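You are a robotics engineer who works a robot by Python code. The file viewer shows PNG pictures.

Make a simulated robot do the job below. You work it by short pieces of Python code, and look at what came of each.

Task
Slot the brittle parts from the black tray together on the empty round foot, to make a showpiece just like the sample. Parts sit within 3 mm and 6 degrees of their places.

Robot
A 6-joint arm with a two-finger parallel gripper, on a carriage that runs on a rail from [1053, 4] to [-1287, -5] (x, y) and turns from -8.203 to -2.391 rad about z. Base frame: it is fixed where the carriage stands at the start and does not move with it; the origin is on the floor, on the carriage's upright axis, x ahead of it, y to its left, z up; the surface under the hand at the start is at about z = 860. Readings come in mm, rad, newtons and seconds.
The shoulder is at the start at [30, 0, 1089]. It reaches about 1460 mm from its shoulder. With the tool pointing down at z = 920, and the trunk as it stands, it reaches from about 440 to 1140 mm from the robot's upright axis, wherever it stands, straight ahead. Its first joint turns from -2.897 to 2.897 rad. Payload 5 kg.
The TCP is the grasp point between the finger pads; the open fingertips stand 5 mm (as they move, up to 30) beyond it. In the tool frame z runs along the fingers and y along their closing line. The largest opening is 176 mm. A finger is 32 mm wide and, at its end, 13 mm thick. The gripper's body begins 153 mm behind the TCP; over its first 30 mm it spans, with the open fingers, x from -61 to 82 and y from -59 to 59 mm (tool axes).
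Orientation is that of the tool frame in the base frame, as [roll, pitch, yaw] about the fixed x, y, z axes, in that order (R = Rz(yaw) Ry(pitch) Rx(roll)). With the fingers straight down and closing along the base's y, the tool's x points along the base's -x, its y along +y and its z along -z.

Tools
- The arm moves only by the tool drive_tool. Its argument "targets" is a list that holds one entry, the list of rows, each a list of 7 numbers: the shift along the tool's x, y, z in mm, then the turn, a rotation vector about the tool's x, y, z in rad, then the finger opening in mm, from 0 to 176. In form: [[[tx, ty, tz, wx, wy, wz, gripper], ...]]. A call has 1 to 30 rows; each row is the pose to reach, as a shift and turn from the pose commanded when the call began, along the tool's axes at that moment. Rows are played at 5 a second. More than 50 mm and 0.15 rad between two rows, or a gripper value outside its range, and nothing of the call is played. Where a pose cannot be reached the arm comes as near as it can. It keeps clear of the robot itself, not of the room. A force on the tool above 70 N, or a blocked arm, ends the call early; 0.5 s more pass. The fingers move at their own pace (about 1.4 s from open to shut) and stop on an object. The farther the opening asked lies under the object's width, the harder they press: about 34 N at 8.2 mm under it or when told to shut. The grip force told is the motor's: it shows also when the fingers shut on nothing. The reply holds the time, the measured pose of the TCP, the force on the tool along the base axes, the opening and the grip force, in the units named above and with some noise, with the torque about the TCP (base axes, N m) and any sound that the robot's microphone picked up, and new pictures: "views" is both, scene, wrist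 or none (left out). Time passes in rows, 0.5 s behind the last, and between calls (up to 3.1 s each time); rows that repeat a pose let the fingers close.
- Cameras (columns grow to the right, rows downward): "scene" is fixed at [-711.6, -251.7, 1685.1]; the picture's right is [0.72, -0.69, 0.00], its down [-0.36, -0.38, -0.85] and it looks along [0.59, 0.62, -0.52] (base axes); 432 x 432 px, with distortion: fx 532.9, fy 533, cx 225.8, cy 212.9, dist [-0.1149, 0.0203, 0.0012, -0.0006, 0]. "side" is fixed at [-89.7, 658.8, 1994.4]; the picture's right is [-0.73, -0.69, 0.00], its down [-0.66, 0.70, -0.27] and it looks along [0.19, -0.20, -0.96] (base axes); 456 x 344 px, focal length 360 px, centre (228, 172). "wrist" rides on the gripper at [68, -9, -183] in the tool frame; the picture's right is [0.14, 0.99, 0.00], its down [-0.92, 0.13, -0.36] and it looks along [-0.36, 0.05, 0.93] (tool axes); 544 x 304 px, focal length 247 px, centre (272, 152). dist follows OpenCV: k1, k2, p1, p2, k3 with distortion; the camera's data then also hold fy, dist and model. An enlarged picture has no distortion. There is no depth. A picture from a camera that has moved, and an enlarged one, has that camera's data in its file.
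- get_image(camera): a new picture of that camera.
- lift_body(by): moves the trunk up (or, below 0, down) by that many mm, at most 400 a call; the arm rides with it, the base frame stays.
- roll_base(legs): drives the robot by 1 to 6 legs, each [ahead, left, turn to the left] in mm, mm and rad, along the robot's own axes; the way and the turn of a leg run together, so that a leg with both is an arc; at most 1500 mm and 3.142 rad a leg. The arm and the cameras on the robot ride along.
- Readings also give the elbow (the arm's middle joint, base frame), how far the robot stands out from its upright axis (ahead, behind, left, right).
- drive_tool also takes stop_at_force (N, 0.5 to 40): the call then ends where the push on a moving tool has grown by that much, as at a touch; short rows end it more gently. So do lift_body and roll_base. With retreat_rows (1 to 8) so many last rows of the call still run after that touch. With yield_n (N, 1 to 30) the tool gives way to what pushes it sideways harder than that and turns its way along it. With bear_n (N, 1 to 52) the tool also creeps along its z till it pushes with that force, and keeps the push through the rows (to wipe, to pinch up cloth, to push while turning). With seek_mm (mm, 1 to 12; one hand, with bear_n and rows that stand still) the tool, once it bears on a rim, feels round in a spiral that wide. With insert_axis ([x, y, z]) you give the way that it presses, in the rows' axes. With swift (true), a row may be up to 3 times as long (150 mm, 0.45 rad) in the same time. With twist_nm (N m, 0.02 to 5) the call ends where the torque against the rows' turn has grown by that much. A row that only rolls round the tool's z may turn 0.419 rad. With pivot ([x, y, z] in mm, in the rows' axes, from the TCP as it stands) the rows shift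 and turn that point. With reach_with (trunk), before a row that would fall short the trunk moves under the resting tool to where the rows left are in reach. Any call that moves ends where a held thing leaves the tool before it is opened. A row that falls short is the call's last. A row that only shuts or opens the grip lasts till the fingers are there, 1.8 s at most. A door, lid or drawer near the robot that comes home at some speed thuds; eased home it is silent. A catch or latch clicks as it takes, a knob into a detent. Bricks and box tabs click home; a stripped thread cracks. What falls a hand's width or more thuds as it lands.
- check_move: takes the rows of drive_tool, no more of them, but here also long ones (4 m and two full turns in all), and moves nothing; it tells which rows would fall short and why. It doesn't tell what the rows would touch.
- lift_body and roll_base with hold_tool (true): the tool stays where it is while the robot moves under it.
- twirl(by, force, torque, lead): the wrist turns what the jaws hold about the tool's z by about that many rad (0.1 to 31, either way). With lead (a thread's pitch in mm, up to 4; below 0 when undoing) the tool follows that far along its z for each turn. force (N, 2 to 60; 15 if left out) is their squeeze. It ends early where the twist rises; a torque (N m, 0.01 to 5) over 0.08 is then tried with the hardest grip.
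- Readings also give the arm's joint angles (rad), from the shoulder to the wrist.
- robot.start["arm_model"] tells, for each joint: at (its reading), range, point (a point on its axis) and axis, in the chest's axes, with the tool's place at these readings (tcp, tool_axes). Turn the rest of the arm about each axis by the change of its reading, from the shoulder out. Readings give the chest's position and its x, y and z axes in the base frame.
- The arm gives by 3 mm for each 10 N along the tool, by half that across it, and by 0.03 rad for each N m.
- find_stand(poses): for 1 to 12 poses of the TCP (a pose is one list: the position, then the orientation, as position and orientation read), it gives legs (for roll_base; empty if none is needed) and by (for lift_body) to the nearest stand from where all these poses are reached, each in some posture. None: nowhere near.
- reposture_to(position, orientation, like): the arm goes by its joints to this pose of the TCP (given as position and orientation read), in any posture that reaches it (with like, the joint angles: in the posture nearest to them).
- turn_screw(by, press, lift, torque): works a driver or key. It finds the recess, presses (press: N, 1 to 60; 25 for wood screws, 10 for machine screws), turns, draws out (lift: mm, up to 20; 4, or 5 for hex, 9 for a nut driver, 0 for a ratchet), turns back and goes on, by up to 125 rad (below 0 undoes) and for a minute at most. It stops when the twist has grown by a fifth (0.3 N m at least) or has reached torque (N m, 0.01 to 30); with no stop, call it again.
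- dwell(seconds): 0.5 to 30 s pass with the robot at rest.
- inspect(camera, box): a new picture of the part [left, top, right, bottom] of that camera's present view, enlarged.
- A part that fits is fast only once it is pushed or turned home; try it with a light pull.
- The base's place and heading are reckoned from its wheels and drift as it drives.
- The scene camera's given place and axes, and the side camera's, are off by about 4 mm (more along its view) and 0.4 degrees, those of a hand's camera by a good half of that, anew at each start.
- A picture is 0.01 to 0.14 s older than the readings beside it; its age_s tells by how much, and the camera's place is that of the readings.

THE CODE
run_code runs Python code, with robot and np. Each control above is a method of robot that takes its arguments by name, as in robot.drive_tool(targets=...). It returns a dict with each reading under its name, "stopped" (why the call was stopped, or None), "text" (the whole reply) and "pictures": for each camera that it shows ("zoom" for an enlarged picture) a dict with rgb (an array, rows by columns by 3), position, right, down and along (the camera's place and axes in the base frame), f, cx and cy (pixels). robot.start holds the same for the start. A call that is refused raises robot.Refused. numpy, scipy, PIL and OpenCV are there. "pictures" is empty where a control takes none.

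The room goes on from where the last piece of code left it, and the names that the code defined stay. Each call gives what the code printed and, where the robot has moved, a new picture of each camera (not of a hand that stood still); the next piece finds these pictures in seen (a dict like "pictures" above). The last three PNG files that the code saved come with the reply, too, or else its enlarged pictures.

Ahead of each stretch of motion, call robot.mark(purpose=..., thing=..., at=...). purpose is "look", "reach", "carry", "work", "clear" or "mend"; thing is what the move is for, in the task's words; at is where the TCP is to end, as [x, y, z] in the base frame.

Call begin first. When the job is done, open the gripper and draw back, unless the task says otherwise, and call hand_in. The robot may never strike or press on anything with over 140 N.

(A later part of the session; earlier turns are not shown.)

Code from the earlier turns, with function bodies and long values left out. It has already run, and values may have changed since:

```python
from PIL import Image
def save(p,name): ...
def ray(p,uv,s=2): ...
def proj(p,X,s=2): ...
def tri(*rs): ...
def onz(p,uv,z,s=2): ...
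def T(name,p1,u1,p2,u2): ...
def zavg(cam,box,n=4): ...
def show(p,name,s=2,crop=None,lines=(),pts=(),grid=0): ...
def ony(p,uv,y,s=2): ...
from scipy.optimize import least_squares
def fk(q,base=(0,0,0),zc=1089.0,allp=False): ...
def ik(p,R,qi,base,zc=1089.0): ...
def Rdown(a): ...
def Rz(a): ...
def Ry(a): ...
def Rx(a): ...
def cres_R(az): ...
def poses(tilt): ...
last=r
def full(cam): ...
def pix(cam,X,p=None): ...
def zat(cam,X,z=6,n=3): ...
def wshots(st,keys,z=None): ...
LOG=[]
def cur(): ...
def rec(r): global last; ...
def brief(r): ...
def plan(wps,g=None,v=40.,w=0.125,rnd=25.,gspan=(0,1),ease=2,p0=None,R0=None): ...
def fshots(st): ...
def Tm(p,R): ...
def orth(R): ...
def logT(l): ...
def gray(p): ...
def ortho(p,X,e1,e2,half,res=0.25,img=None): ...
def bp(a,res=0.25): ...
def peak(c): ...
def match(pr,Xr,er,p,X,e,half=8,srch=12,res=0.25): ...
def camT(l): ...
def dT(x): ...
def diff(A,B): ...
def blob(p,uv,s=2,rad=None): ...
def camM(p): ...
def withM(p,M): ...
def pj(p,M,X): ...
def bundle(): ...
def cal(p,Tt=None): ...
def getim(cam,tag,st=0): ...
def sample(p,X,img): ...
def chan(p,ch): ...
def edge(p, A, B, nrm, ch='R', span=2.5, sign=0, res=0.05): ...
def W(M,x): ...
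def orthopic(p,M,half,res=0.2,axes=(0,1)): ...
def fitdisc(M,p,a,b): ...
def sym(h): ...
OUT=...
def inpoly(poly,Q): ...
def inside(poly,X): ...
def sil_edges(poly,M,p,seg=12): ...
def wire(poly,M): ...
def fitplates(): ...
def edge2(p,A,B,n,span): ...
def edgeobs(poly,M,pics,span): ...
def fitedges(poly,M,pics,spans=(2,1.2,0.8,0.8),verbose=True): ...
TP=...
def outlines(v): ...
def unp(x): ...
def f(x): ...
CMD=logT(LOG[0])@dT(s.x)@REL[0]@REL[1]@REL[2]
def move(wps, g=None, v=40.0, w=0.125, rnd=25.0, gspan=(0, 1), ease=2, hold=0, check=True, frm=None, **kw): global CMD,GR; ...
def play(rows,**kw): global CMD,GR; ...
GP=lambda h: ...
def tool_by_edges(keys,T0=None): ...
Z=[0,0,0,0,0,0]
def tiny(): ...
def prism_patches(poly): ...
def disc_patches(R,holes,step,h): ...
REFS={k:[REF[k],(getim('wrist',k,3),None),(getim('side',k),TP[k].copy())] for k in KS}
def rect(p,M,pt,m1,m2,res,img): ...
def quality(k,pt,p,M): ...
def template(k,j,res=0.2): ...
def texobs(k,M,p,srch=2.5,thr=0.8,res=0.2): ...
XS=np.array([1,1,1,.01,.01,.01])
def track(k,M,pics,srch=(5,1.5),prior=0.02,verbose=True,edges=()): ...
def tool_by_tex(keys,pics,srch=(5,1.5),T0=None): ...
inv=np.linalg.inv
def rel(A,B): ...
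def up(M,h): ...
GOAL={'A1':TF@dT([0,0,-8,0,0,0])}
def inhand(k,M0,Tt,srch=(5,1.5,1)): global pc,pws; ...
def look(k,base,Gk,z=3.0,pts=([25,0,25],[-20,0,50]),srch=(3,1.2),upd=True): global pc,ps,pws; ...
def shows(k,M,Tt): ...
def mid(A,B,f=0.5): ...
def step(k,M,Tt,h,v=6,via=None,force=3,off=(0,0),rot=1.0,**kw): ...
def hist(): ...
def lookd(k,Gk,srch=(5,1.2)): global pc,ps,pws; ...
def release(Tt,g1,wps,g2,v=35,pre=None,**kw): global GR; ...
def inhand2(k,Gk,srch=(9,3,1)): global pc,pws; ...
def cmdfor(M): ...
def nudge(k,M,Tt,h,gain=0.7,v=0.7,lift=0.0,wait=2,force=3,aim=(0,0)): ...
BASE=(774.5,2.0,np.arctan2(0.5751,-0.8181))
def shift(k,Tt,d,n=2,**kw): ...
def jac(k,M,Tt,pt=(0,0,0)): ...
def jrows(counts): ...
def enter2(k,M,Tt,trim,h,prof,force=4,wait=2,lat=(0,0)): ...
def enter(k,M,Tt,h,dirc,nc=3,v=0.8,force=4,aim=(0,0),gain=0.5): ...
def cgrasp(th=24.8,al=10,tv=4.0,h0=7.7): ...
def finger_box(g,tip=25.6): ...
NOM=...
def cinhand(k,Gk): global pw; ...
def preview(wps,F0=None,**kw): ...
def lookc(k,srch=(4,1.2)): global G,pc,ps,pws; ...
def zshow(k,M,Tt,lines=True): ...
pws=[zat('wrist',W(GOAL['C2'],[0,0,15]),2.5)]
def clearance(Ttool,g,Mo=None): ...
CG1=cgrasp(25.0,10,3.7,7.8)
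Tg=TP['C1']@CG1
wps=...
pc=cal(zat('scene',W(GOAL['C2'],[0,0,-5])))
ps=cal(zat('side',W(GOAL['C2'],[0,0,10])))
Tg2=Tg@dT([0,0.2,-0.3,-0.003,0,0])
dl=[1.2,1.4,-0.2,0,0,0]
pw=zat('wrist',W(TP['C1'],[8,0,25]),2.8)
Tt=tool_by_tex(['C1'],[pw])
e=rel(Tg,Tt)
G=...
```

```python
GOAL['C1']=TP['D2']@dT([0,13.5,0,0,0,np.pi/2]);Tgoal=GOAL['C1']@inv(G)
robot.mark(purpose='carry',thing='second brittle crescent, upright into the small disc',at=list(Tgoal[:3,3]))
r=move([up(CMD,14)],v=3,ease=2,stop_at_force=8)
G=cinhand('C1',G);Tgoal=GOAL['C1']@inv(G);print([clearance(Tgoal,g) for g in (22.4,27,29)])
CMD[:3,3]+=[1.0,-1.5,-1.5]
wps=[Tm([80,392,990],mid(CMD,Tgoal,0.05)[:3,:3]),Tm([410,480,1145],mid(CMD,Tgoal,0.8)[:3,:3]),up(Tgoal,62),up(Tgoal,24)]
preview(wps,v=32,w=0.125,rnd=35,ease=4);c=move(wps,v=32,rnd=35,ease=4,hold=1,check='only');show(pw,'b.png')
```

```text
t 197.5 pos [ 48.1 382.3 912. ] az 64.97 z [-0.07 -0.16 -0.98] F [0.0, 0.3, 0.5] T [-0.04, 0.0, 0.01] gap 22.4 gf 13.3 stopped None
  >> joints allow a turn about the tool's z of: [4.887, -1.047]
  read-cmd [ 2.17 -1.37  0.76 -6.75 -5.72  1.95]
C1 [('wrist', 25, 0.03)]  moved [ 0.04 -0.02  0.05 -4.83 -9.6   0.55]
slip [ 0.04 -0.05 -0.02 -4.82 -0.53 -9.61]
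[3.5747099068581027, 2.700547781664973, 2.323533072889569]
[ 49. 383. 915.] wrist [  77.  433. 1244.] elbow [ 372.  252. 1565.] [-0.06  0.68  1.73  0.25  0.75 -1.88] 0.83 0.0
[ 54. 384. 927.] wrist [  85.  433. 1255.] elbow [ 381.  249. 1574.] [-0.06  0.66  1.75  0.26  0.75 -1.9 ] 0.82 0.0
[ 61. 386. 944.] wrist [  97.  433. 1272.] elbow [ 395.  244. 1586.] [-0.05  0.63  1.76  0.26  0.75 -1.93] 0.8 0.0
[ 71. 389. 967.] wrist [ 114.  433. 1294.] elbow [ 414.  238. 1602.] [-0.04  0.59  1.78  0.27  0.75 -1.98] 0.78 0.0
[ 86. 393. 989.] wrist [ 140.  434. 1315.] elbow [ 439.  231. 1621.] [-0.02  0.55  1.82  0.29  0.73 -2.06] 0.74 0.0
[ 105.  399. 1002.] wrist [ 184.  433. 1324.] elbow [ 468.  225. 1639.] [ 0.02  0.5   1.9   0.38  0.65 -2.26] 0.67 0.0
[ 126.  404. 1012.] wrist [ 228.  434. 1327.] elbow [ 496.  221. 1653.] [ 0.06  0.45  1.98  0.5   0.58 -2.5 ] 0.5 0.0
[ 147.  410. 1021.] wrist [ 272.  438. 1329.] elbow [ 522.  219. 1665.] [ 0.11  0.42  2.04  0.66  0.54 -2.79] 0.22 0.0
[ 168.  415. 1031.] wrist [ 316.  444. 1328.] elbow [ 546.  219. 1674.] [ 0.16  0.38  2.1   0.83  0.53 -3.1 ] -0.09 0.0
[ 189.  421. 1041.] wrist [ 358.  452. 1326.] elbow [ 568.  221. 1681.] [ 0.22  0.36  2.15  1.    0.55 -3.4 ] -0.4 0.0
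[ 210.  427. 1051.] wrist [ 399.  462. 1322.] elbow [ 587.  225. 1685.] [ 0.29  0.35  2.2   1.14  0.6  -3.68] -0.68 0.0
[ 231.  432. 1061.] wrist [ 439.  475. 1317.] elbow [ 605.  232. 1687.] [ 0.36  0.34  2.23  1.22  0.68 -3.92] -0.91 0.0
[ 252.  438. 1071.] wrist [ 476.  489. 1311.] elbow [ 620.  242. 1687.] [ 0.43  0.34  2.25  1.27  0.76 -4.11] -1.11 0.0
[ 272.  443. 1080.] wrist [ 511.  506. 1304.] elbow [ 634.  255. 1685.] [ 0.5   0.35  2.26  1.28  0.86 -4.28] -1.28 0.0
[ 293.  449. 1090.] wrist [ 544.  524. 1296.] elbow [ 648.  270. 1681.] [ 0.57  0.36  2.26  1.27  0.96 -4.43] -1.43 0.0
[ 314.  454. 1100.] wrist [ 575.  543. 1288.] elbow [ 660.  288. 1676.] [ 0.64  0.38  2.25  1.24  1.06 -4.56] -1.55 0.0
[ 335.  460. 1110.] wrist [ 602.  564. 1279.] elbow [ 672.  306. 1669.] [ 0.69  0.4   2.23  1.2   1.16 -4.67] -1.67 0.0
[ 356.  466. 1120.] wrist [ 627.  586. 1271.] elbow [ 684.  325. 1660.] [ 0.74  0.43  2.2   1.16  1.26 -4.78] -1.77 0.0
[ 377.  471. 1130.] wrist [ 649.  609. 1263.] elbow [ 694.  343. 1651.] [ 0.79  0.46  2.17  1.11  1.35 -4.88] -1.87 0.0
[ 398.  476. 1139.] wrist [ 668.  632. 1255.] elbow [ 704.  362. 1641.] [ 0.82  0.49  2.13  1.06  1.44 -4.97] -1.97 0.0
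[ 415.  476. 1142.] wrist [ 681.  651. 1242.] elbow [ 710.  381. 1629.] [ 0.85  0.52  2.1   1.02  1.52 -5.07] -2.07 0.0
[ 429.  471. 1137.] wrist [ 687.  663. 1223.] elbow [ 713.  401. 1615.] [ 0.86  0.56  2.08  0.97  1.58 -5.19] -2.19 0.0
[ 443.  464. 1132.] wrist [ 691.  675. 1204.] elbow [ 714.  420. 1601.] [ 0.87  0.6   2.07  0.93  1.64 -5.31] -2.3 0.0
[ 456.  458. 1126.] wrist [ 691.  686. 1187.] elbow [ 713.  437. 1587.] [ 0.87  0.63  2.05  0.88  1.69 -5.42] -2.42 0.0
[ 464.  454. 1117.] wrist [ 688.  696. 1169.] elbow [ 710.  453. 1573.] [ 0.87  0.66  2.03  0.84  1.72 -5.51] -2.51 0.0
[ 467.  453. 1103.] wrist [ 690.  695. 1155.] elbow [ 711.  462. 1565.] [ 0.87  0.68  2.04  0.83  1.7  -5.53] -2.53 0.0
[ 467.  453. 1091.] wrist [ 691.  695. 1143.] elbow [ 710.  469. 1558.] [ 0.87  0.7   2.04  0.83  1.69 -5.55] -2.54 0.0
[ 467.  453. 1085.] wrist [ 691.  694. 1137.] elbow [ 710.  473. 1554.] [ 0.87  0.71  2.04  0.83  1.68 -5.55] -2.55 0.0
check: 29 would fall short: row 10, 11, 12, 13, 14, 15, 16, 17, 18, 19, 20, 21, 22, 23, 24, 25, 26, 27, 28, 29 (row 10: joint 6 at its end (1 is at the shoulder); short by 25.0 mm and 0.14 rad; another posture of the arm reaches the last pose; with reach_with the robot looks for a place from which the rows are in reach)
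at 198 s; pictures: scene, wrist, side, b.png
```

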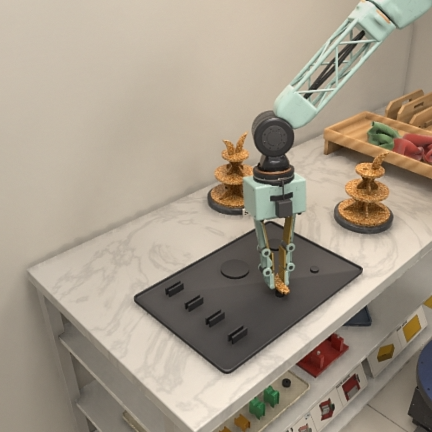

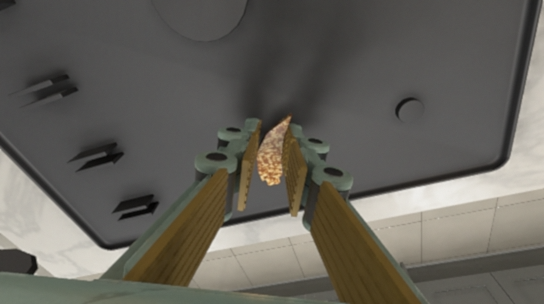

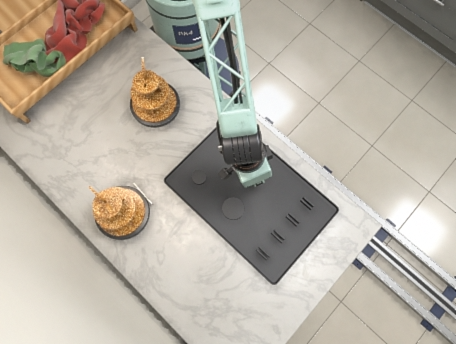

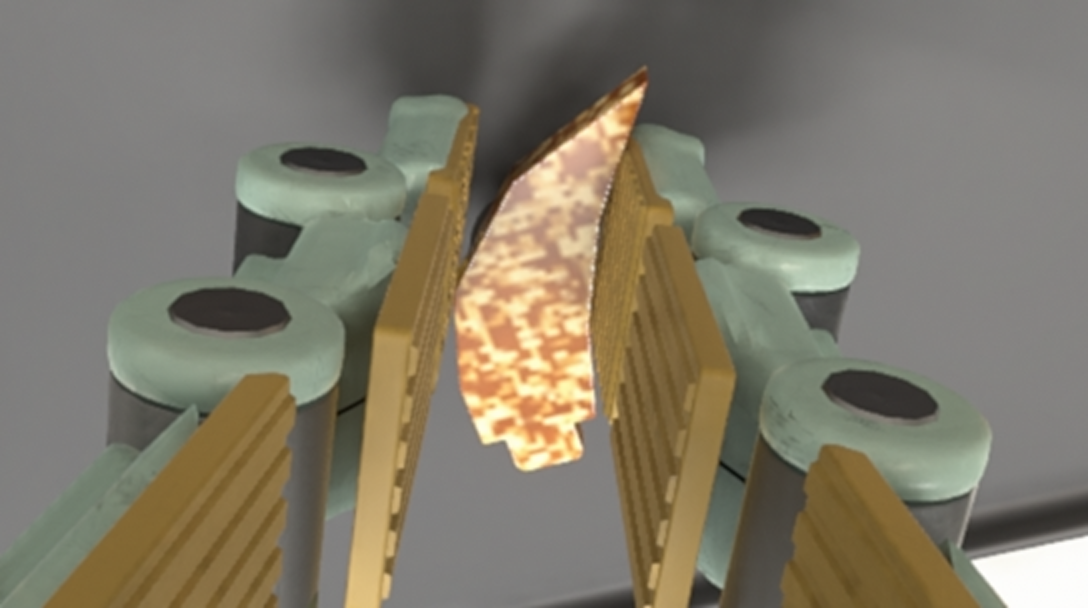

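```python
qa=ik(CMD[:3,3],CMD[:3,:3],np.array(last['joint angles']),BASE)[0];X=up(Tgoal,62);qb=ik(X[:3,3],X[:3,:3],[0.87,0.66,0,2.03,0.84,1.72,0.77],BASE)[0]
Rj=lambda f:orth(fk(qa+(qb-qa)*f,BASE)[1])
wps=[Tm([75,392,985],Rj(0.07)),Tm([175,425,1045],Rj(0.3)),Tm([280,455,1100],Rj(0.53)),Tm([400,480,1145],Rj(0.8)),up(Tgoal,62),up(Tgoal,24)]
preview(wps,v=32,w=0.14,rnd=35,ease=3)
rows=plan([(M_[:3,3],M_[:3,:3]) for M_ in wps],p0=CMD[:3,3],R0=CMD[:3,:3],v=32,w=0.14,rnd=35,ease=3);print(len(rows))
```

```text
[ 50. 383. 917.] wrist [  74.  436. 1245.] elbow [ 371.  253. 1564.] [-0.06  0.68  1.72  0.25  0.77 -1.84] 0.84 0.0
[ 55. 385. 931.] wrist [  77.  443. 1259.] elbow [ 378.  253. 1570.] [-0.05  0.67  1.71  0.25  0.81 -1.8 ] 0.85 0.0
[ 63. 388. 953.] wrist [  82.  453. 1279.] elbow [ 389.  253. 1578.] [-0.04  0.65  1.7   0.26  0.87 -1.72] 0.87 0.0
[ 75. 392. 979.] wrist [  90.  466. 1303.] elbow [ 403.  254. 1587.] [-0.02  0.63  1.68  0.27  0.94 -1.63] 0.88 0.0
[ 88. 396. 993.] wrist [  99.  483. 1314.] elbow [ 411.  260. 1590.] [ 0.01  0.62  1.67  0.28  1.   -1.53] 0.9 0.0
[ 102.  401. 1001.] wrist [ 109.  500. 1319.] elbow [ 418.  268. 1591.] [ 0.03  0.62  1.66  0.29  1.05 -1.43] 0.91 0.0
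[ 117.  406. 1010.] wrist [ 121.  518. 1324.] elbow [ 426.  276. 1592.] [ 0.06  0.62  1.65  0.31  1.1  -1.33] 0.91 0.0
[ 131.  411. 1019.] wrist [ 135.  535. 1327.] elbow [ 434.  284. 1593.] [ 0.09  0.62  1.65  0.33  1.14 -1.23] 0.86 0.0
[ 146.  415. 1027.] wrist [ 151.  553. 1331.] elbow [ 444.  292. 1595.] [ 0.11  0.61  1.65  0.35  1.18 -1.14] 0.82 0.0
[ 160.  420. 1036.] wrist [ 169.  569. 1333.] elbow [ 454.  300. 1597.] [ 0.15  0.61  1.65  0.37  1.22 -1.04] 0.79 0.0
[ 175.  425. 1044.] wrist [ 188.  585. 1336.] elbow [ 465.  307. 1599.] [ 0.18  0.6   1.65  0.4   1.25 -0.95] 0.75 0.0
[ 190.  429. 1053.] wrist [ 205.  603. 1336.] elbow [ 473.  316. 1598.] [ 0.21  0.6   1.65  0.42  1.3  -0.85] 0.71 0.0
[ 206.  434. 1061.] wrist [ 225.  621. 1336.] elbow [ 483.  325. 1598.] [ 0.24  0.6   1.65  0.44  1.35 -0.76] 0.66 0.0
[ 221.  438. 1069.] wrist [ 246.  637. 1335.] elbow [ 494.  333. 1599.] [ 0.27  0.6   1.66  0.46  1.39 -0.66] 0.62 0.0
[ 237.  443. 1077.] wrist [ 269.  653. 1334.] elbow [ 505.  341. 1599.] [ 0.31  0.6   1.66  0.48  1.42 -0.57] 0.59 0.0
[ 252.  447. 1086.] wrist [ 294.  667. 1333.] elbow [ 518.  348. 1601.] [ 0.34  0.6   1.67  0.51  1.45 -0.47] 0.56 0.0
[ 268.  452. 1094.] wrist [ 320.  679. 1332.] elbow [ 531.  355. 1603.] [ 0.38  0.59  1.68  0.53  1.48 -0.38] 0.53 0.0
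[ 284.  456. 1101.] wrist [ 346.  691. 1329.] elbow [ 544.  361. 1604.] [ 0.42  0.59  1.7   0.55  1.51 -0.28] 0.5 0.0
[ 300.  459. 1108.] wrist [ 370.  705. 1321.] elbow [ 555.  371. 1601.] [ 0.45  0.6   1.7   0.57  1.55 -0.19] 0.46 0.0
[ 316.  463. 1114.] wrist [ 397.  717. 1313.] elbow [ 567.  381. 1599.] [ 0.49  0.6   1.71  0.59  1.59 -0.1 ] 0.42 0.0
[ 332.  466. 1120.] wrist [ 425.  727. 1305.] elbow [ 580.  389. 1597.] [ 0.53  0.61  1.73  0.62  1.62 -0.01] 0.39 0.0
[ 349.  469. 1126.] wrist [ 454.  734. 1298.] elbow [ 594.  396. 1597.] [0.57 0.61 1.74 0.64 1.64 0.09] 0.36 0.0
[ 365.  473. 1132.] wrist [ 484.  740. 1291.] elbow [ 609.  402. 1597.] [0.6  0.61 1.76 0.66 1.67 0.18] 0.34 0.0
[ 381.  476. 1138.] wrist [ 515.  743. 1285.] elbow [ 625.  406. 1598.] [0.64 0.6  1.78 0.69 1.68 0.27] 0.32 0.0
[ 397.  478. 1142.] wrist [ 547.  742. 1279.] elbow [ 641.  408. 1600.] [0.68 0.6  1.81 0.71 1.69 0.37] 0.31 0.0
[ 411.  475. 1141.] wrist [ 574.  740. 1260.] elbow [ 653.  417. 1596.] [0.72 0.61 1.84 0.74 1.71 0.45] 0.3 0.0
[ 424.  470. 1137.] wrist [ 600.  734. 1239.] elbow [ 665.  426. 1591.] [0.75 0.62 1.88 0.76 1.72 0.53] 0.29 0.0
[ 437.  465. 1133.] wrist [ 627.  725. 1218.] elbow [ 678.  434. 1586.] [0.79 0.63 1.93 0.78 1.73 0.6 ] 0.28 0.0
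[ 450.  460. 1128.] wrist [ 655.  713. 1198.] elbow [ 692.  441. 1582.] [0.82 0.64 1.97 0.8  1.73 0.68] 0.28 0.0
[ 462.  455. 1121.] wrist [ 681.  700. 1177.] elbow [ 707.  449. 1576.] [0.86 0.66 2.02 0.83 1.72 0.75] 0.29 0.0
[ 467.  453. 1107.] wrist [ 690.  695. 1159.] elbow [ 711.  459. 1568.] [0.87 0.68 2.04 0.83 1.7  0.76] 0.3 0.0
[ 467.  453. 1092.] wrist [ 691.  695. 1144.] elbow [ 710.  468. 1559.] [0.87 0.7  2.04 0.83 1.69 0.74] 0.32 0.0
[ 467.  453. 1085.] wrist [ 691.  694. 1137.] elbow [ 710.  473. 1554.] [0.87 0.71 2.04 0.83 1.68 0.73] 0.33 0.0
33
at 198 s; pictures: none, as the robot has not moved
```

```python
wps=wps[:4]+[up(Tgoal,62)]
r=move(wps,v=32,w=0.146,rnd=35,ease=3)
pc=cal(zat('scene',W(GOAL['C1'],[0,0,30]),5));G=cinhand('C1',G);Tr=logT(LOG[-1]);show(pc,'a.png',lines=wire(OUT['C'],Tr@G))
```

```text
check: 30 would fall short: row 24, 25, 26, 27, 28, 29, 30 (row 24: joint 6 at its end (1 is at the shoulder); short by 8.0 mm and 2.566 rad; another posture of the arm reaches the last pose; with reach_with the robot looks for a place from which the rows are in reach)
C1 [('wrist', 25, 0.03)]  moved [ 0.01  0.01  0.01 -0.19 -0.6   0.07]
slip [ 0.01 -0.01  0.01 -0.19 -0.07 -0.6 ]
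at 198 s; pictures: scene, wrist, side, a.png
```

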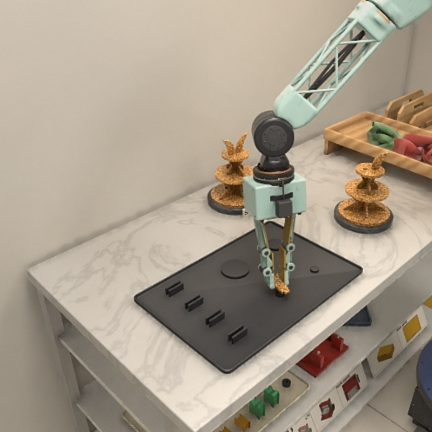

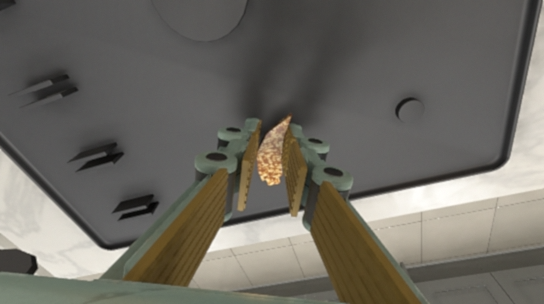

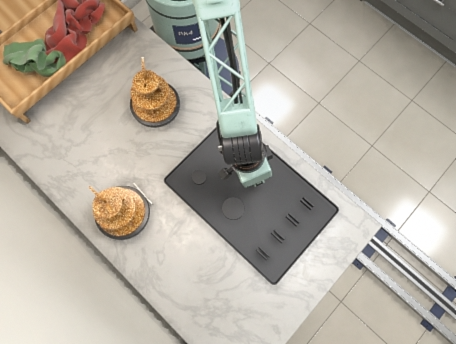

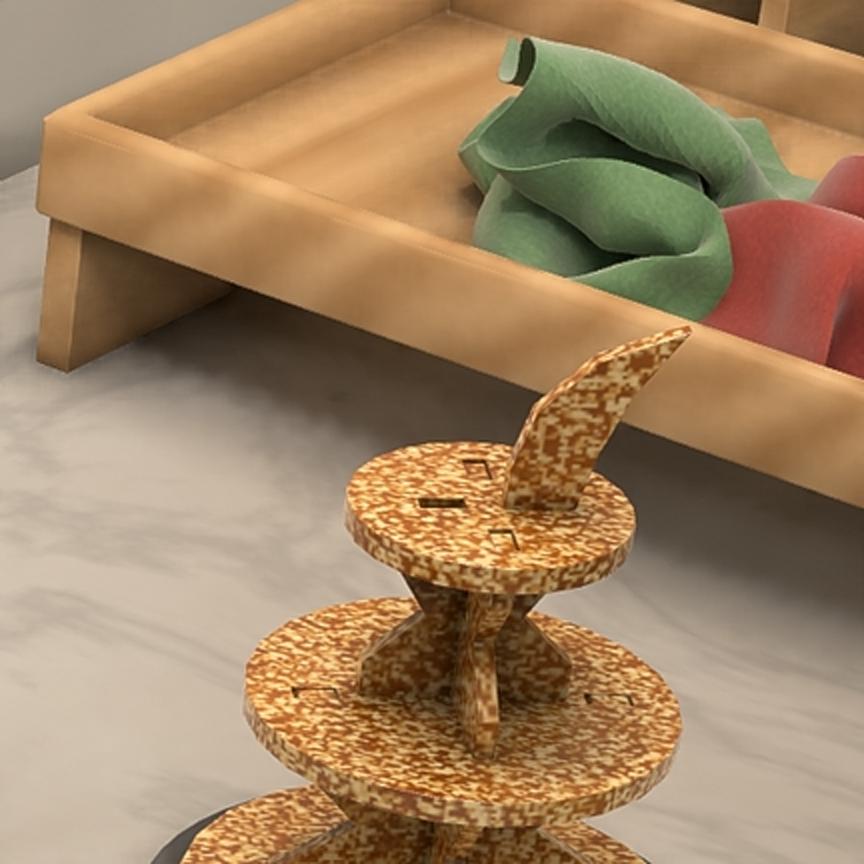

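```python
r=move(wps[:3],v=32,w=0.14,rnd=35,ease=3)
assert 'clock' in r and not r['stopped']
G=cinhand('C1',G);assert np.linalg.norm(rel(GOAL['C1']@inv(G),Tgoal)[:3])<2
r=move([wps[3],up(Tgoal,62),up(Tgoal,26)],v=30,w=0.13,rnd=35,ease=4,hold=1)
Tt,M=lookc('C1');hist()
L=wire(OUT['C'],M);show(cal(pws[1],Tt),'a.png',lines=L[1:]);show(pc,'b.png',lines=L);show(ps,'c.png',lines=L)
```

```text
t 201.8 pos [ 279.8  456.1 1101.3] az -44.18 z [-0.18 -0.7  -0.69] F [0.4, -1.0, 0.2] T [0.03, 0.01, 0.05] gap 22.4 gf 13.5 stopped None
  >> joints allow a turn about the tool's z of: [3.316, -2.618]
  read-cmd [-0.2   1.1   1.3  -9.77 -7.19 -0.34]
C1 [('wrist', 23, 0.04)]  moved [-0.36 -0.24 -0.56  5.92  0.14  1.79]
slip [-0.14  0.55 -0.42 -1.15 -1.56  5.87]
t 206.0 pos [ 468.   453.8 1087.1] az 154.99 z [-0.67 -0.73 -0.15] F [-0.6, 0.1, -0.3] T [-0.04, 0.04, -0.03] gap 22.4 gf 13.4 stopped None
  >> joints allow a turn about the tool's z of: [2.269, -3.665]
  read-cmd [ 0.63  0.73  0.25 -9.63 -1.98  5.05]
C1 [('wrist', 24, 0.04)]  moved [ 0.2   0.25  0.16 -0.5  -0.13  2.92]
slip [ 0.04 -0.32  0.16  0.23  0.46  2.92]
D2 [('scene', 48, 0.02), ('side', 38, 0.02)]  moved [ 0.02 -0.02 -0.02  0.1  -0.02 -0.09]
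tool 36 0.018 seen-read [-1.6   0.    1.24 -0.22  0.95 -2.33]
C1 [('wrist', 24, 0.04), ('wrist', 22, 0.04)]  moved [ 0.03  0.06  0.06 -1.07  1.16  0.86]
part in goal [ 0.75  0.57 27.51  6.48  6.69 11.78]  by hand camera [ 0.72  0.64 27.45  4.9   6.71 10.91] 
 tab [ 0.7   0.62 20.01] [ 0.67  0.67 19.95]
seen-cmd [-0.97  0.73  1.49 -9.85 -1.02  2.72] [0.869, 0.707, 0.0, 2.035, 0.826, 1.691, 0.744]
at 206 s; pictures: scene, wrist, side, a.png, b.png, c.png
```

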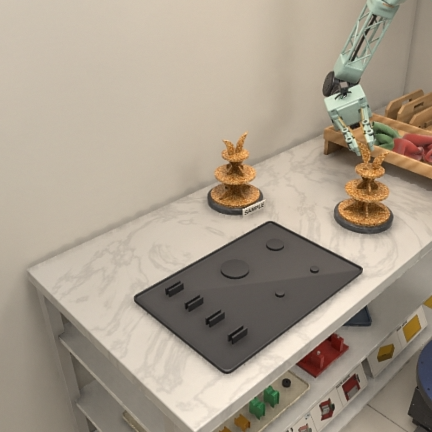

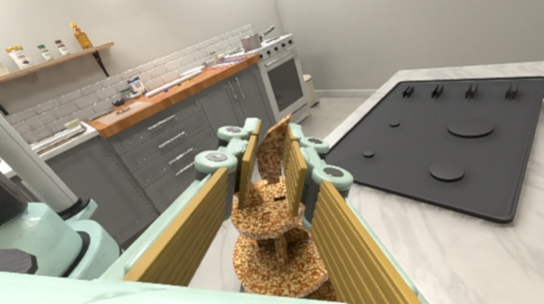

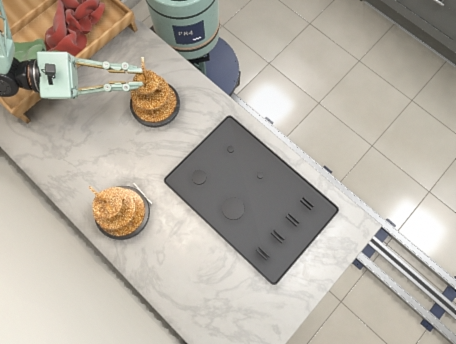

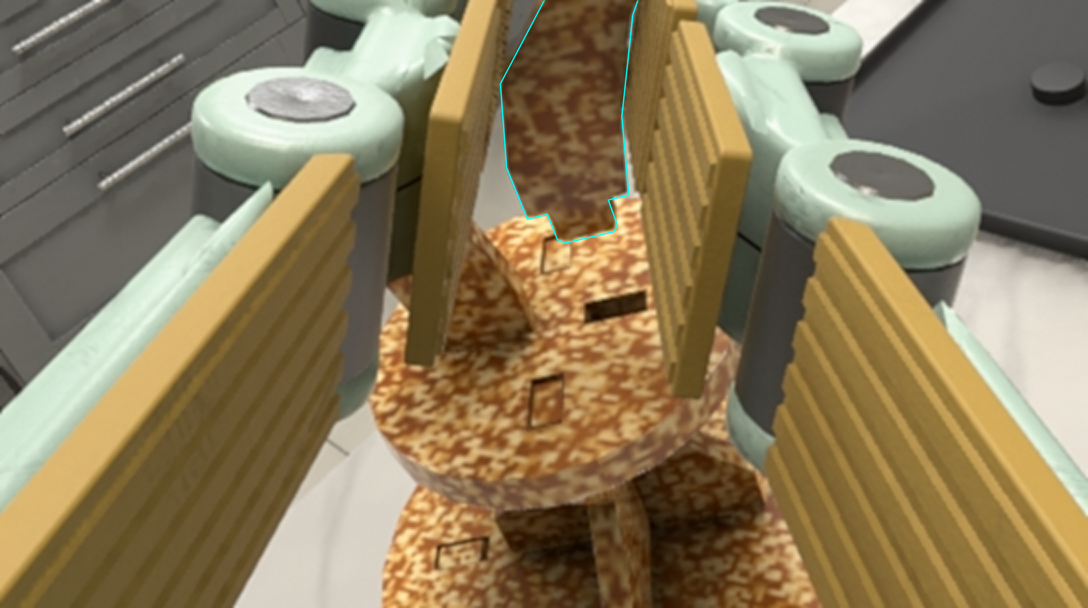

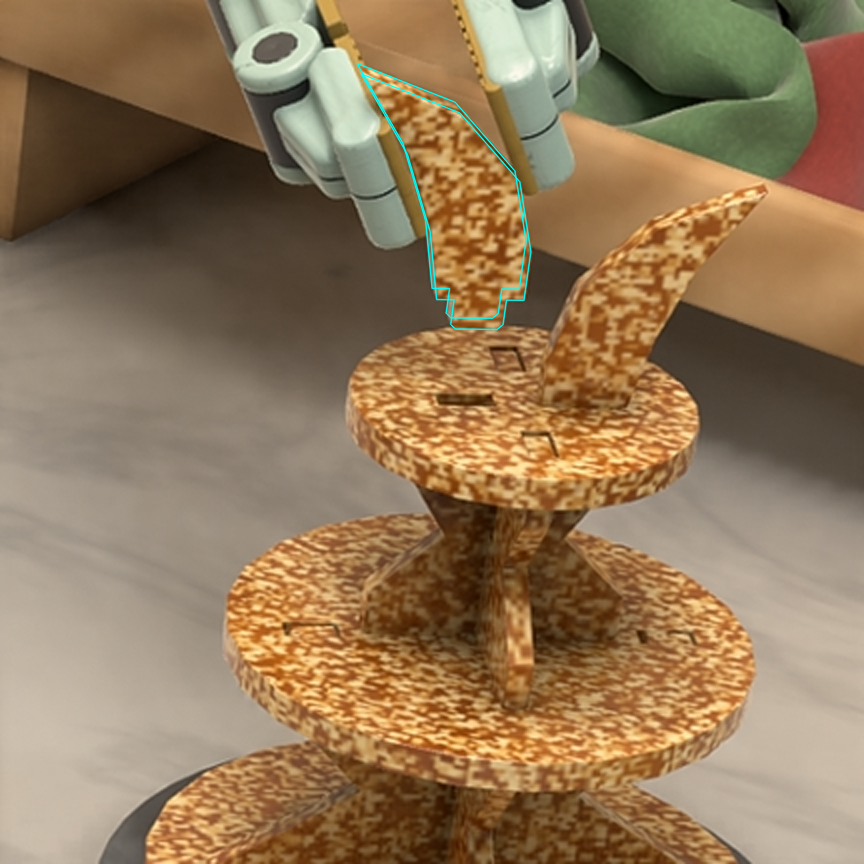

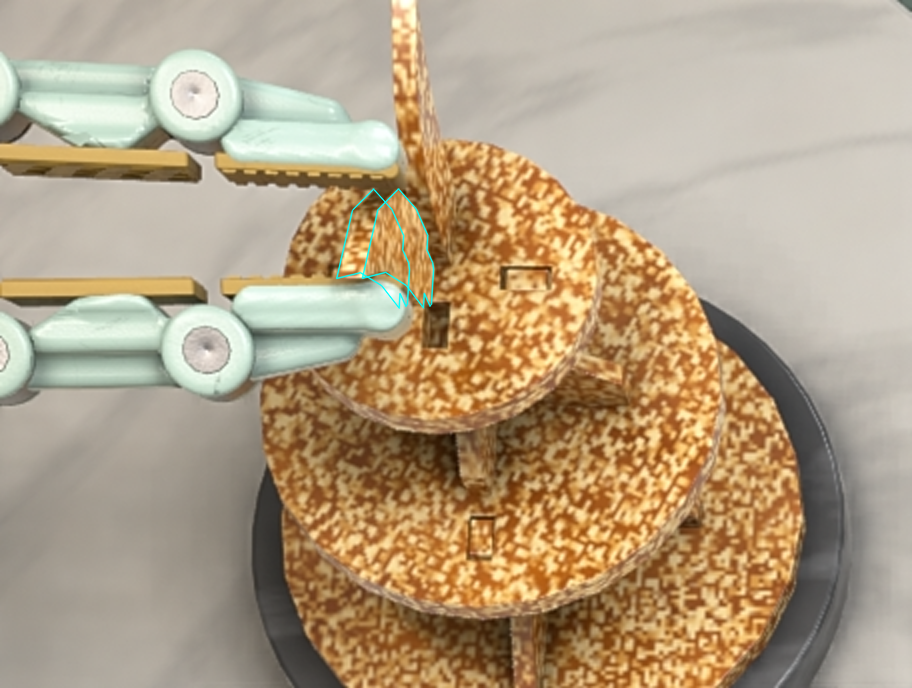

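```python
r=step('C1',M,Tt,9.8,v=3,via=20,rot=0.5,off=(0.15,0.15),hold=2)
Tt,M=lookc('C1');hist();print(jac('C1',M,Tt,(0,0,-7.5)));zshow('C1',M,Tt)
```

```text
t 207.9 pos [ 467.3  455.6 1070.8] az 154.93 z [-0.67 -0.72 -0.15] F [0.1, 0.3, -0.5] T [0.05, 0.01, -0.01] gap 22.4 gf 13.4 stopped None
  >> mean force: [0.38, -0.15, -0.71]
  >> joints allow a turn about the tool's z of: [2.269, -3.665]
  read-cmd [ -0.89   2.74   1.56 -11.02  -4.51   1.9 ]
C1 [('wrist', 24, 0.04)]  moved [ 0.2   0.36  0.31 -3.81  4.98  1.48]
slip [ 0.13 -0.39  0.31  6.23 -0.63  1.52]
D2 [('scene', 39, 0.03), ('side', 35, 0.02)]  moved [-0.    0.    0.    0.04  0.11  0.2 ]
tool 26 0.02 seen-read [ 0.41 -1.78  1.05 -0.92  0.03 -1.71]
C1 [('wrist', 24, 0.04), ('wrist', 23, 0.04)]  moved [-0.01  0.03  0.03 -0.39  1.39 -0.43]
part in goal [ 0.15 -0.82 11.22  8.08  5.97  3.58]  by hand camera [ 0.12 -0.81 11.19  6.8   6.64  4.01] 
 tab [ 0.1  -0.76  3.72] [ 0.07 -0.75  3.69]
seen-cmd [ -0.48   0.96   2.61 -11.95  -4.48   0.2 ] [0.874, 0.726, 0.0, 2.042, 0.826, 1.669, 0.723]
[[-0.17 -1.17 -0.    0.01 -0.01 -2.34]
 [-0.12  0.09 -1.02  1.45  1.84 -0.  ]
 [-0.96  0.75  0.07  1.45  1.84 -0.  ]
 [ 0.81  0.14  0.21  0.67 -0.54 -2.18]
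 [-0.24  0.2   0.79  2.24  0.25  0.63]
 [-0.1  -0.    0.02 -0.16  2.31 -0.37]]
at 208 s; pictures: scene, wrist, side, a.png, b.png, c.png
```

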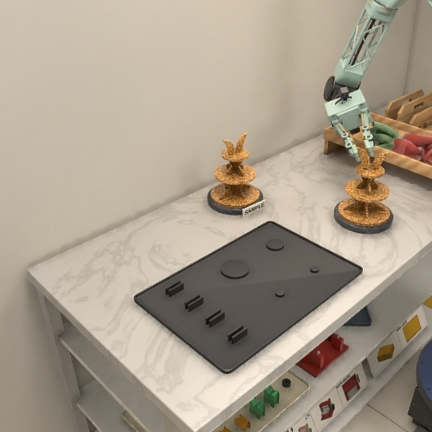

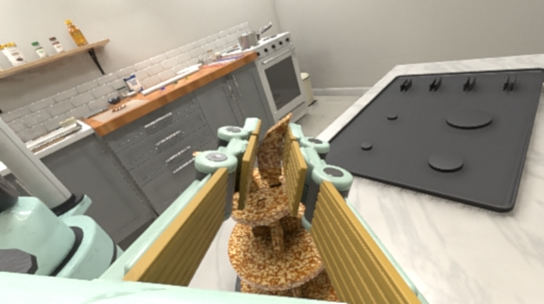

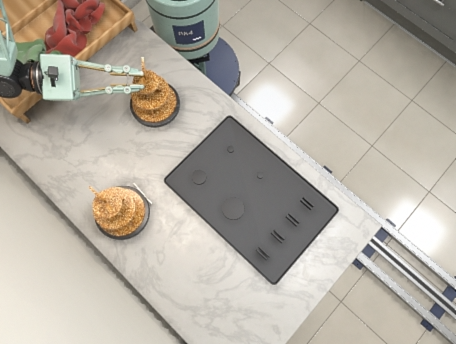

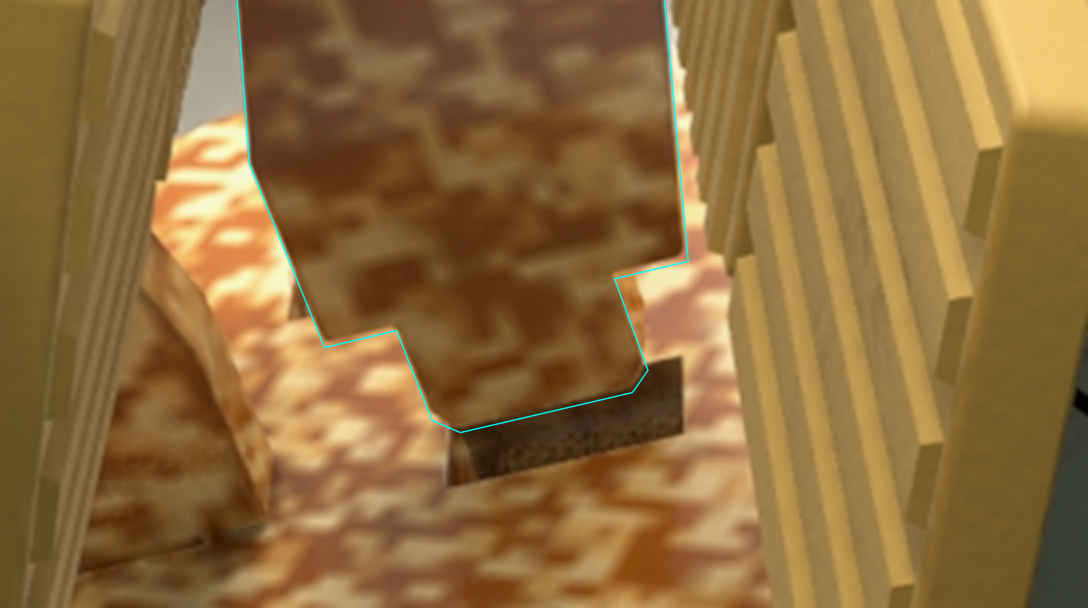

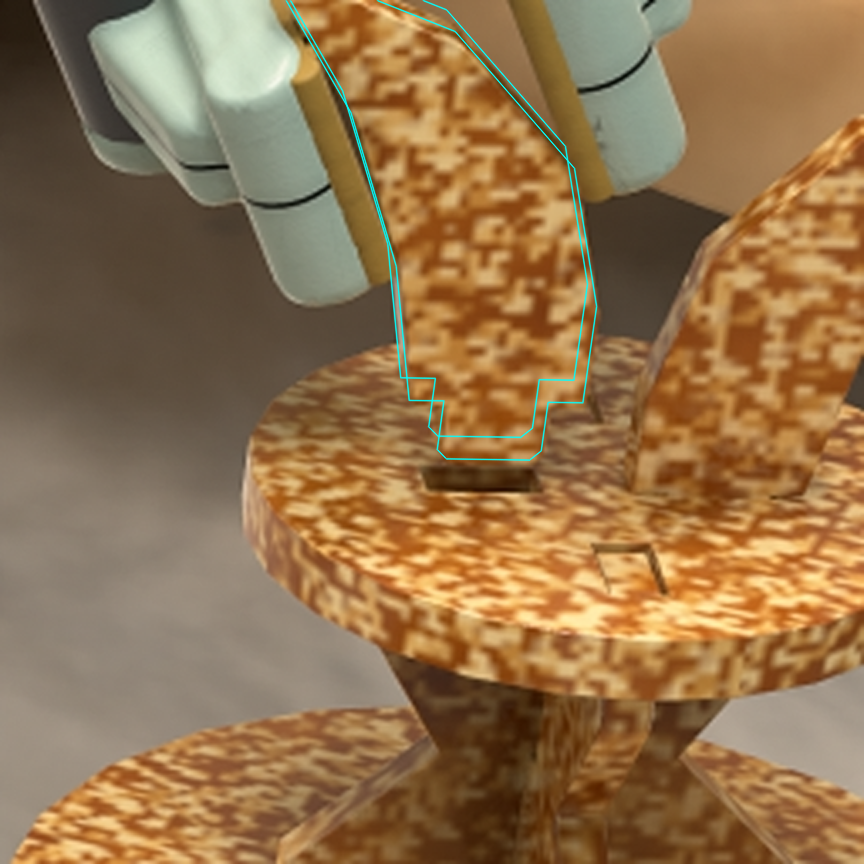

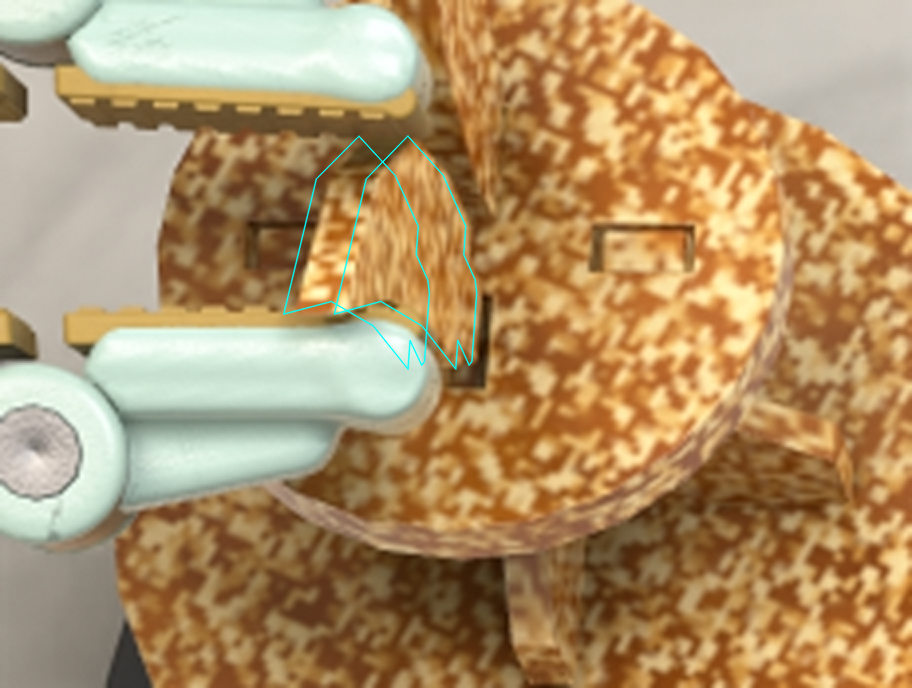

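```python
pz_s=cal(zat('side',W(M,[8,0,18]),20,n=6));pz_c=cal(zat('scene',W(M,[8,0,22]),16,n=6))
def pair(p,name,L):
    show(p,'u.png');show(p,'v.png',lines=L);a=np.array(Image.open('u.png'));b=np.array(Image.open('v.png'));w=a.shape[1];Image.fromarray(np.hstack([a[:,w//8:-w//8],b[:,w//8:-w//8]])).save(name)
L=wire(OUT['C'],M);pair(pz_s,'a0.png',L);pair(pz_c,'b0.png',L)
import os;os.remove('u.png');os.remove('v.png')
```

```text
at 208 s; pictures: a0.png, b0.png
```

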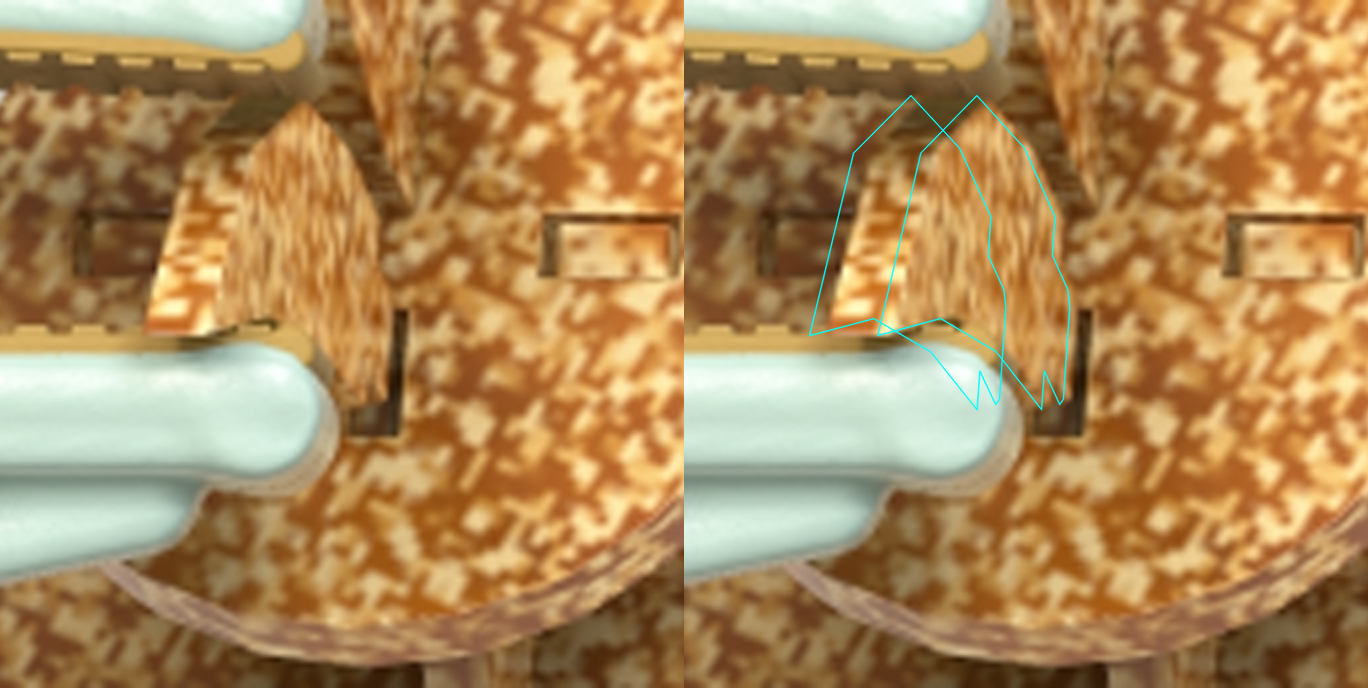

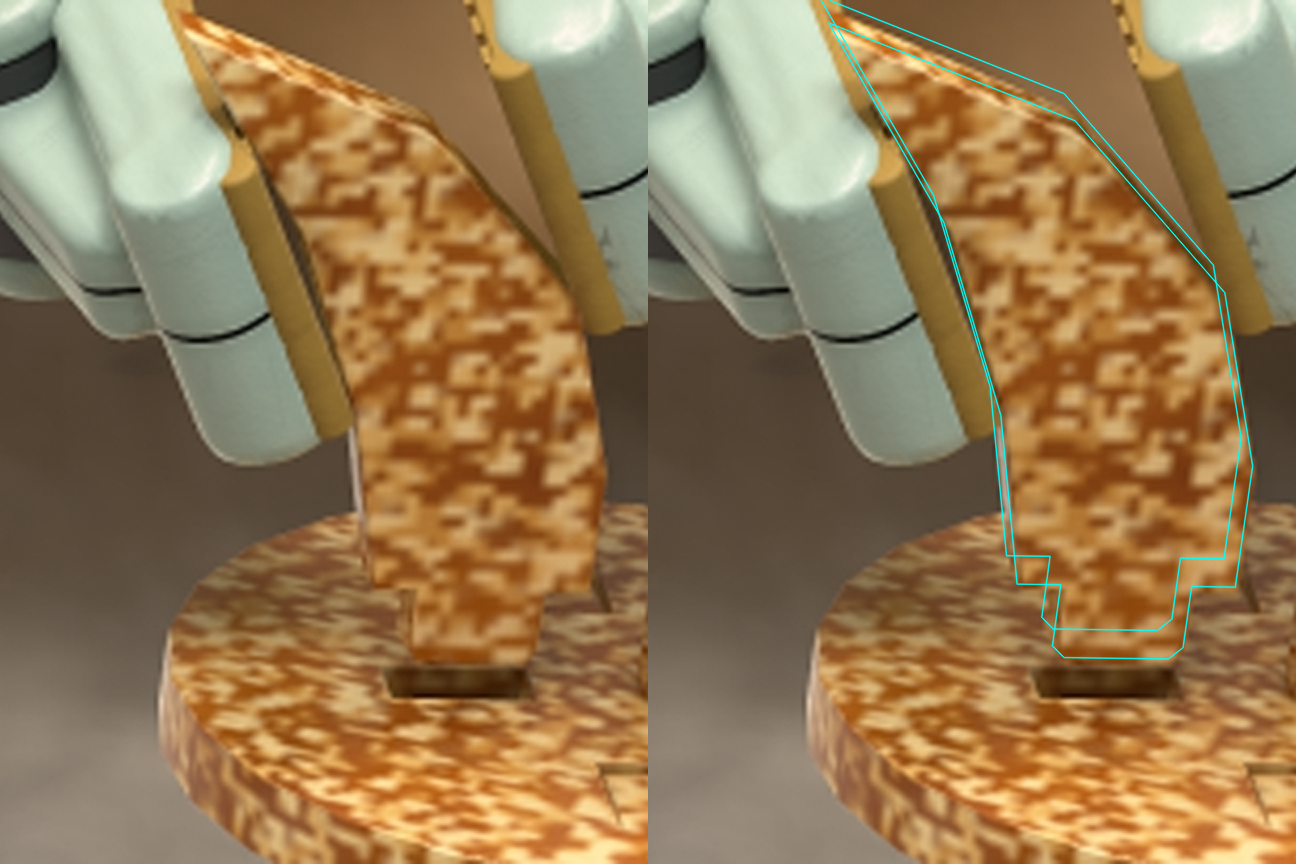

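```python
MP=[(pz_s,[33.7,-3,56.3],(144+114,333)),(pz_s,[33.7,3,56.3],(212+114,333)),(pz_s,[-5.25,3,29.9],(306+114,100)),(pz_s,[-4.8,3,-7.5],(392+114,302)),(pz_s,[4.8,3,-7.5],(386+114,399)),
(pz_c,[-5.25,3,29.9],(579+108,302)),(pz_c,[10.4,3,46.9],(428+108,133)),(pz_c,[-10,3,0],(589+108,591)),(pz_c,[6,3,0],(415+108,589)),(pz_c,[4.8,3,-7.5],(418+108,662)),(pz_c,[-4.8,3,-7.5],(523+108,663))]
pwc=cal(pw,Tt);O=texobs('C1',M,pwc,1);XO=np.array([o[0] for o in O]);UO=np.array([o[1] for o in O])
f=lambda x:np.concatenate([(proj(p,W(M@dT(x),X))-uv)/11 for p,X,uv in MP]+[((proj(pwc,W(M@dT(x),XO),1)-UO)*220/pwc['f']).ravel()*0.5])
s=least_squares(f,np.zeros(6),x_scale=XS,loss='soft_l1',f_scale=0.15);M2=M@dT(s.x);print(s.fun[:22],np.abs(s.fun[22:]).mean()*2)
print(rel(M2,GOAL['C1']),W(inv(GOAL['C1'])@M2,[0,0,-7.5]))
M=M2;REFS['C1']+=[(pc,M.copy()),(ps,M.copy())];G=inv(Tt)@M
def lookc(k,srch=(3,1.2)):
    global pws,pc,ps,pw
    Tr=logT(LOG[-1]);pw=zat('wrist',W(Tr@G,[8,0,25]),2.8)
    pc=cal(zat('scene',W(GOAL[k],[0,0,0])));ps=cal(zat('side',W(GOAL[k],[0,0,0])))
    for b in ('D2','C2'): TP[b]=track(b,TP[b],[pc,ps],srch=(2,1),prior=0.1)
    pws=[pw,zat('wrist',W(TP['D2'],[0,0,0]),2.5)]
    Tt=tool_by_tex(['D2','D1'],pws,srch=(6,2,1))
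    M=track(k,Tt@G,[pc,ps,cal(pw,Tt)],srch=srch,prior=0.03)
    print('part in goal',rel(M,GOAL[k]),'\n tab',W(inv(GOAL[k])@M,[0,0,-7.5]),W(inv(GOAL[k])@Tt@G,[0,0,-7.5]))
    return Tt,M
L=wire(OUT['C'],M);show(pz_s,'a.png',lines=L);show(pz_c,'b.png',lines=L)
```

```text
[-0.05  0.3  -0.    0.31 -0.17 -0.34 -0.15  0.53 -0.15  0.08  0.09 -0.04  0.25 -0.16  0.06  0.24  0.02  0.24  0.01  0.17 -0.04  0.19] 0.06096746657351124
[-0.05 -0.37 10.8  -7.56  6.27  7.63] [-0.1  -0.42  3.3 ]
at 208 s; pictures: a.png, b.png
```

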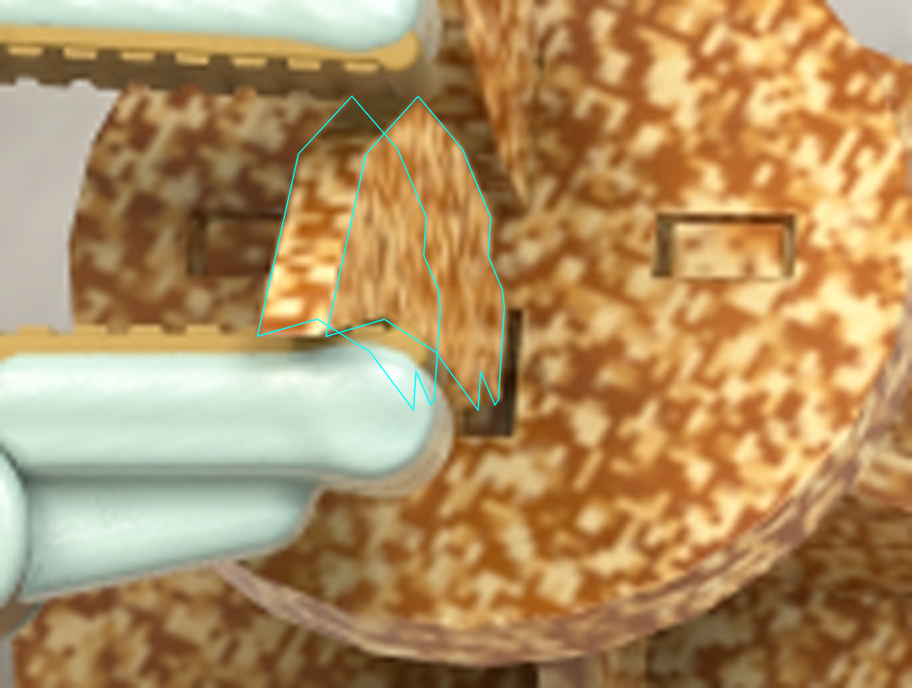

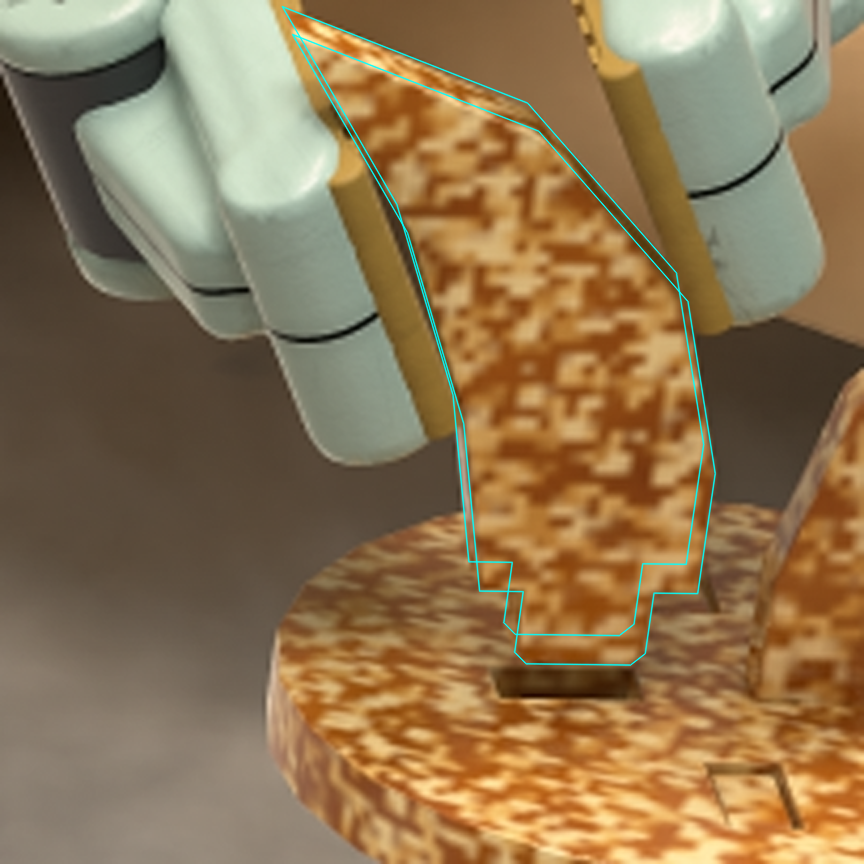

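```python
r=play(jrows([[0,1.2,0,0.5,0,0]]+[[0,2.3,0,0.5,0,0]]*2),stop_at_force=3)
Tt,M=lookc('C1');hist();zshow('C1',M,Tt,False)
```

```text
t 208.7 pos [ 468.9  454.1 1069.1] az 154.87 z [-0.67 -0.72 -0.15] F [0.7, -0.7, 0.7] T [-0.05, -0.02, 0.01] gap 22.4 gf 13.4 stopped None
  >> joints allow a turn about the tool's z of: [2.269, -3.665]
  read-cmd [ 1.    1.07  2.21 -6.45 -4.11  3.76]
D2 [('scene', 38, 0.03), ('side', 34, 0.02)]  moved [-0.   -0.    0.    0.06 -0.12 -0.17]
C2 [('scene', 25, 0.02), ('side', 6, 0.14)]  moved [ 0.03 -0.05 -0.01 -0.26  0.94 -0.03]
tool 28 0.02 seen-read [-2.07 -1.11  0.95 -0.8  -0.51 -2.77]
C1 [('scene', 27, 0.02), ('side', 4, 0.14), ('wrist', 24, 0.06)]  moved [ 0.08  0.09  0.01 -0.24  0.1  -1.6 ]
part in goal [-0.06  0.74  9.03 -6.94  7.    5.75] 
 tab [-0.11  0.69  1.53] [-0.12  0.81  1.52]
seen-cmd [-1.07 -0.04  3.17 -7.25 -4.61  0.99] [0.873, 0.73, 0.0, 2.044, 0.827, 1.665, 0.719]
at 209 s; pictures: scene, wrist, side, a.png, b.png, c.png
```

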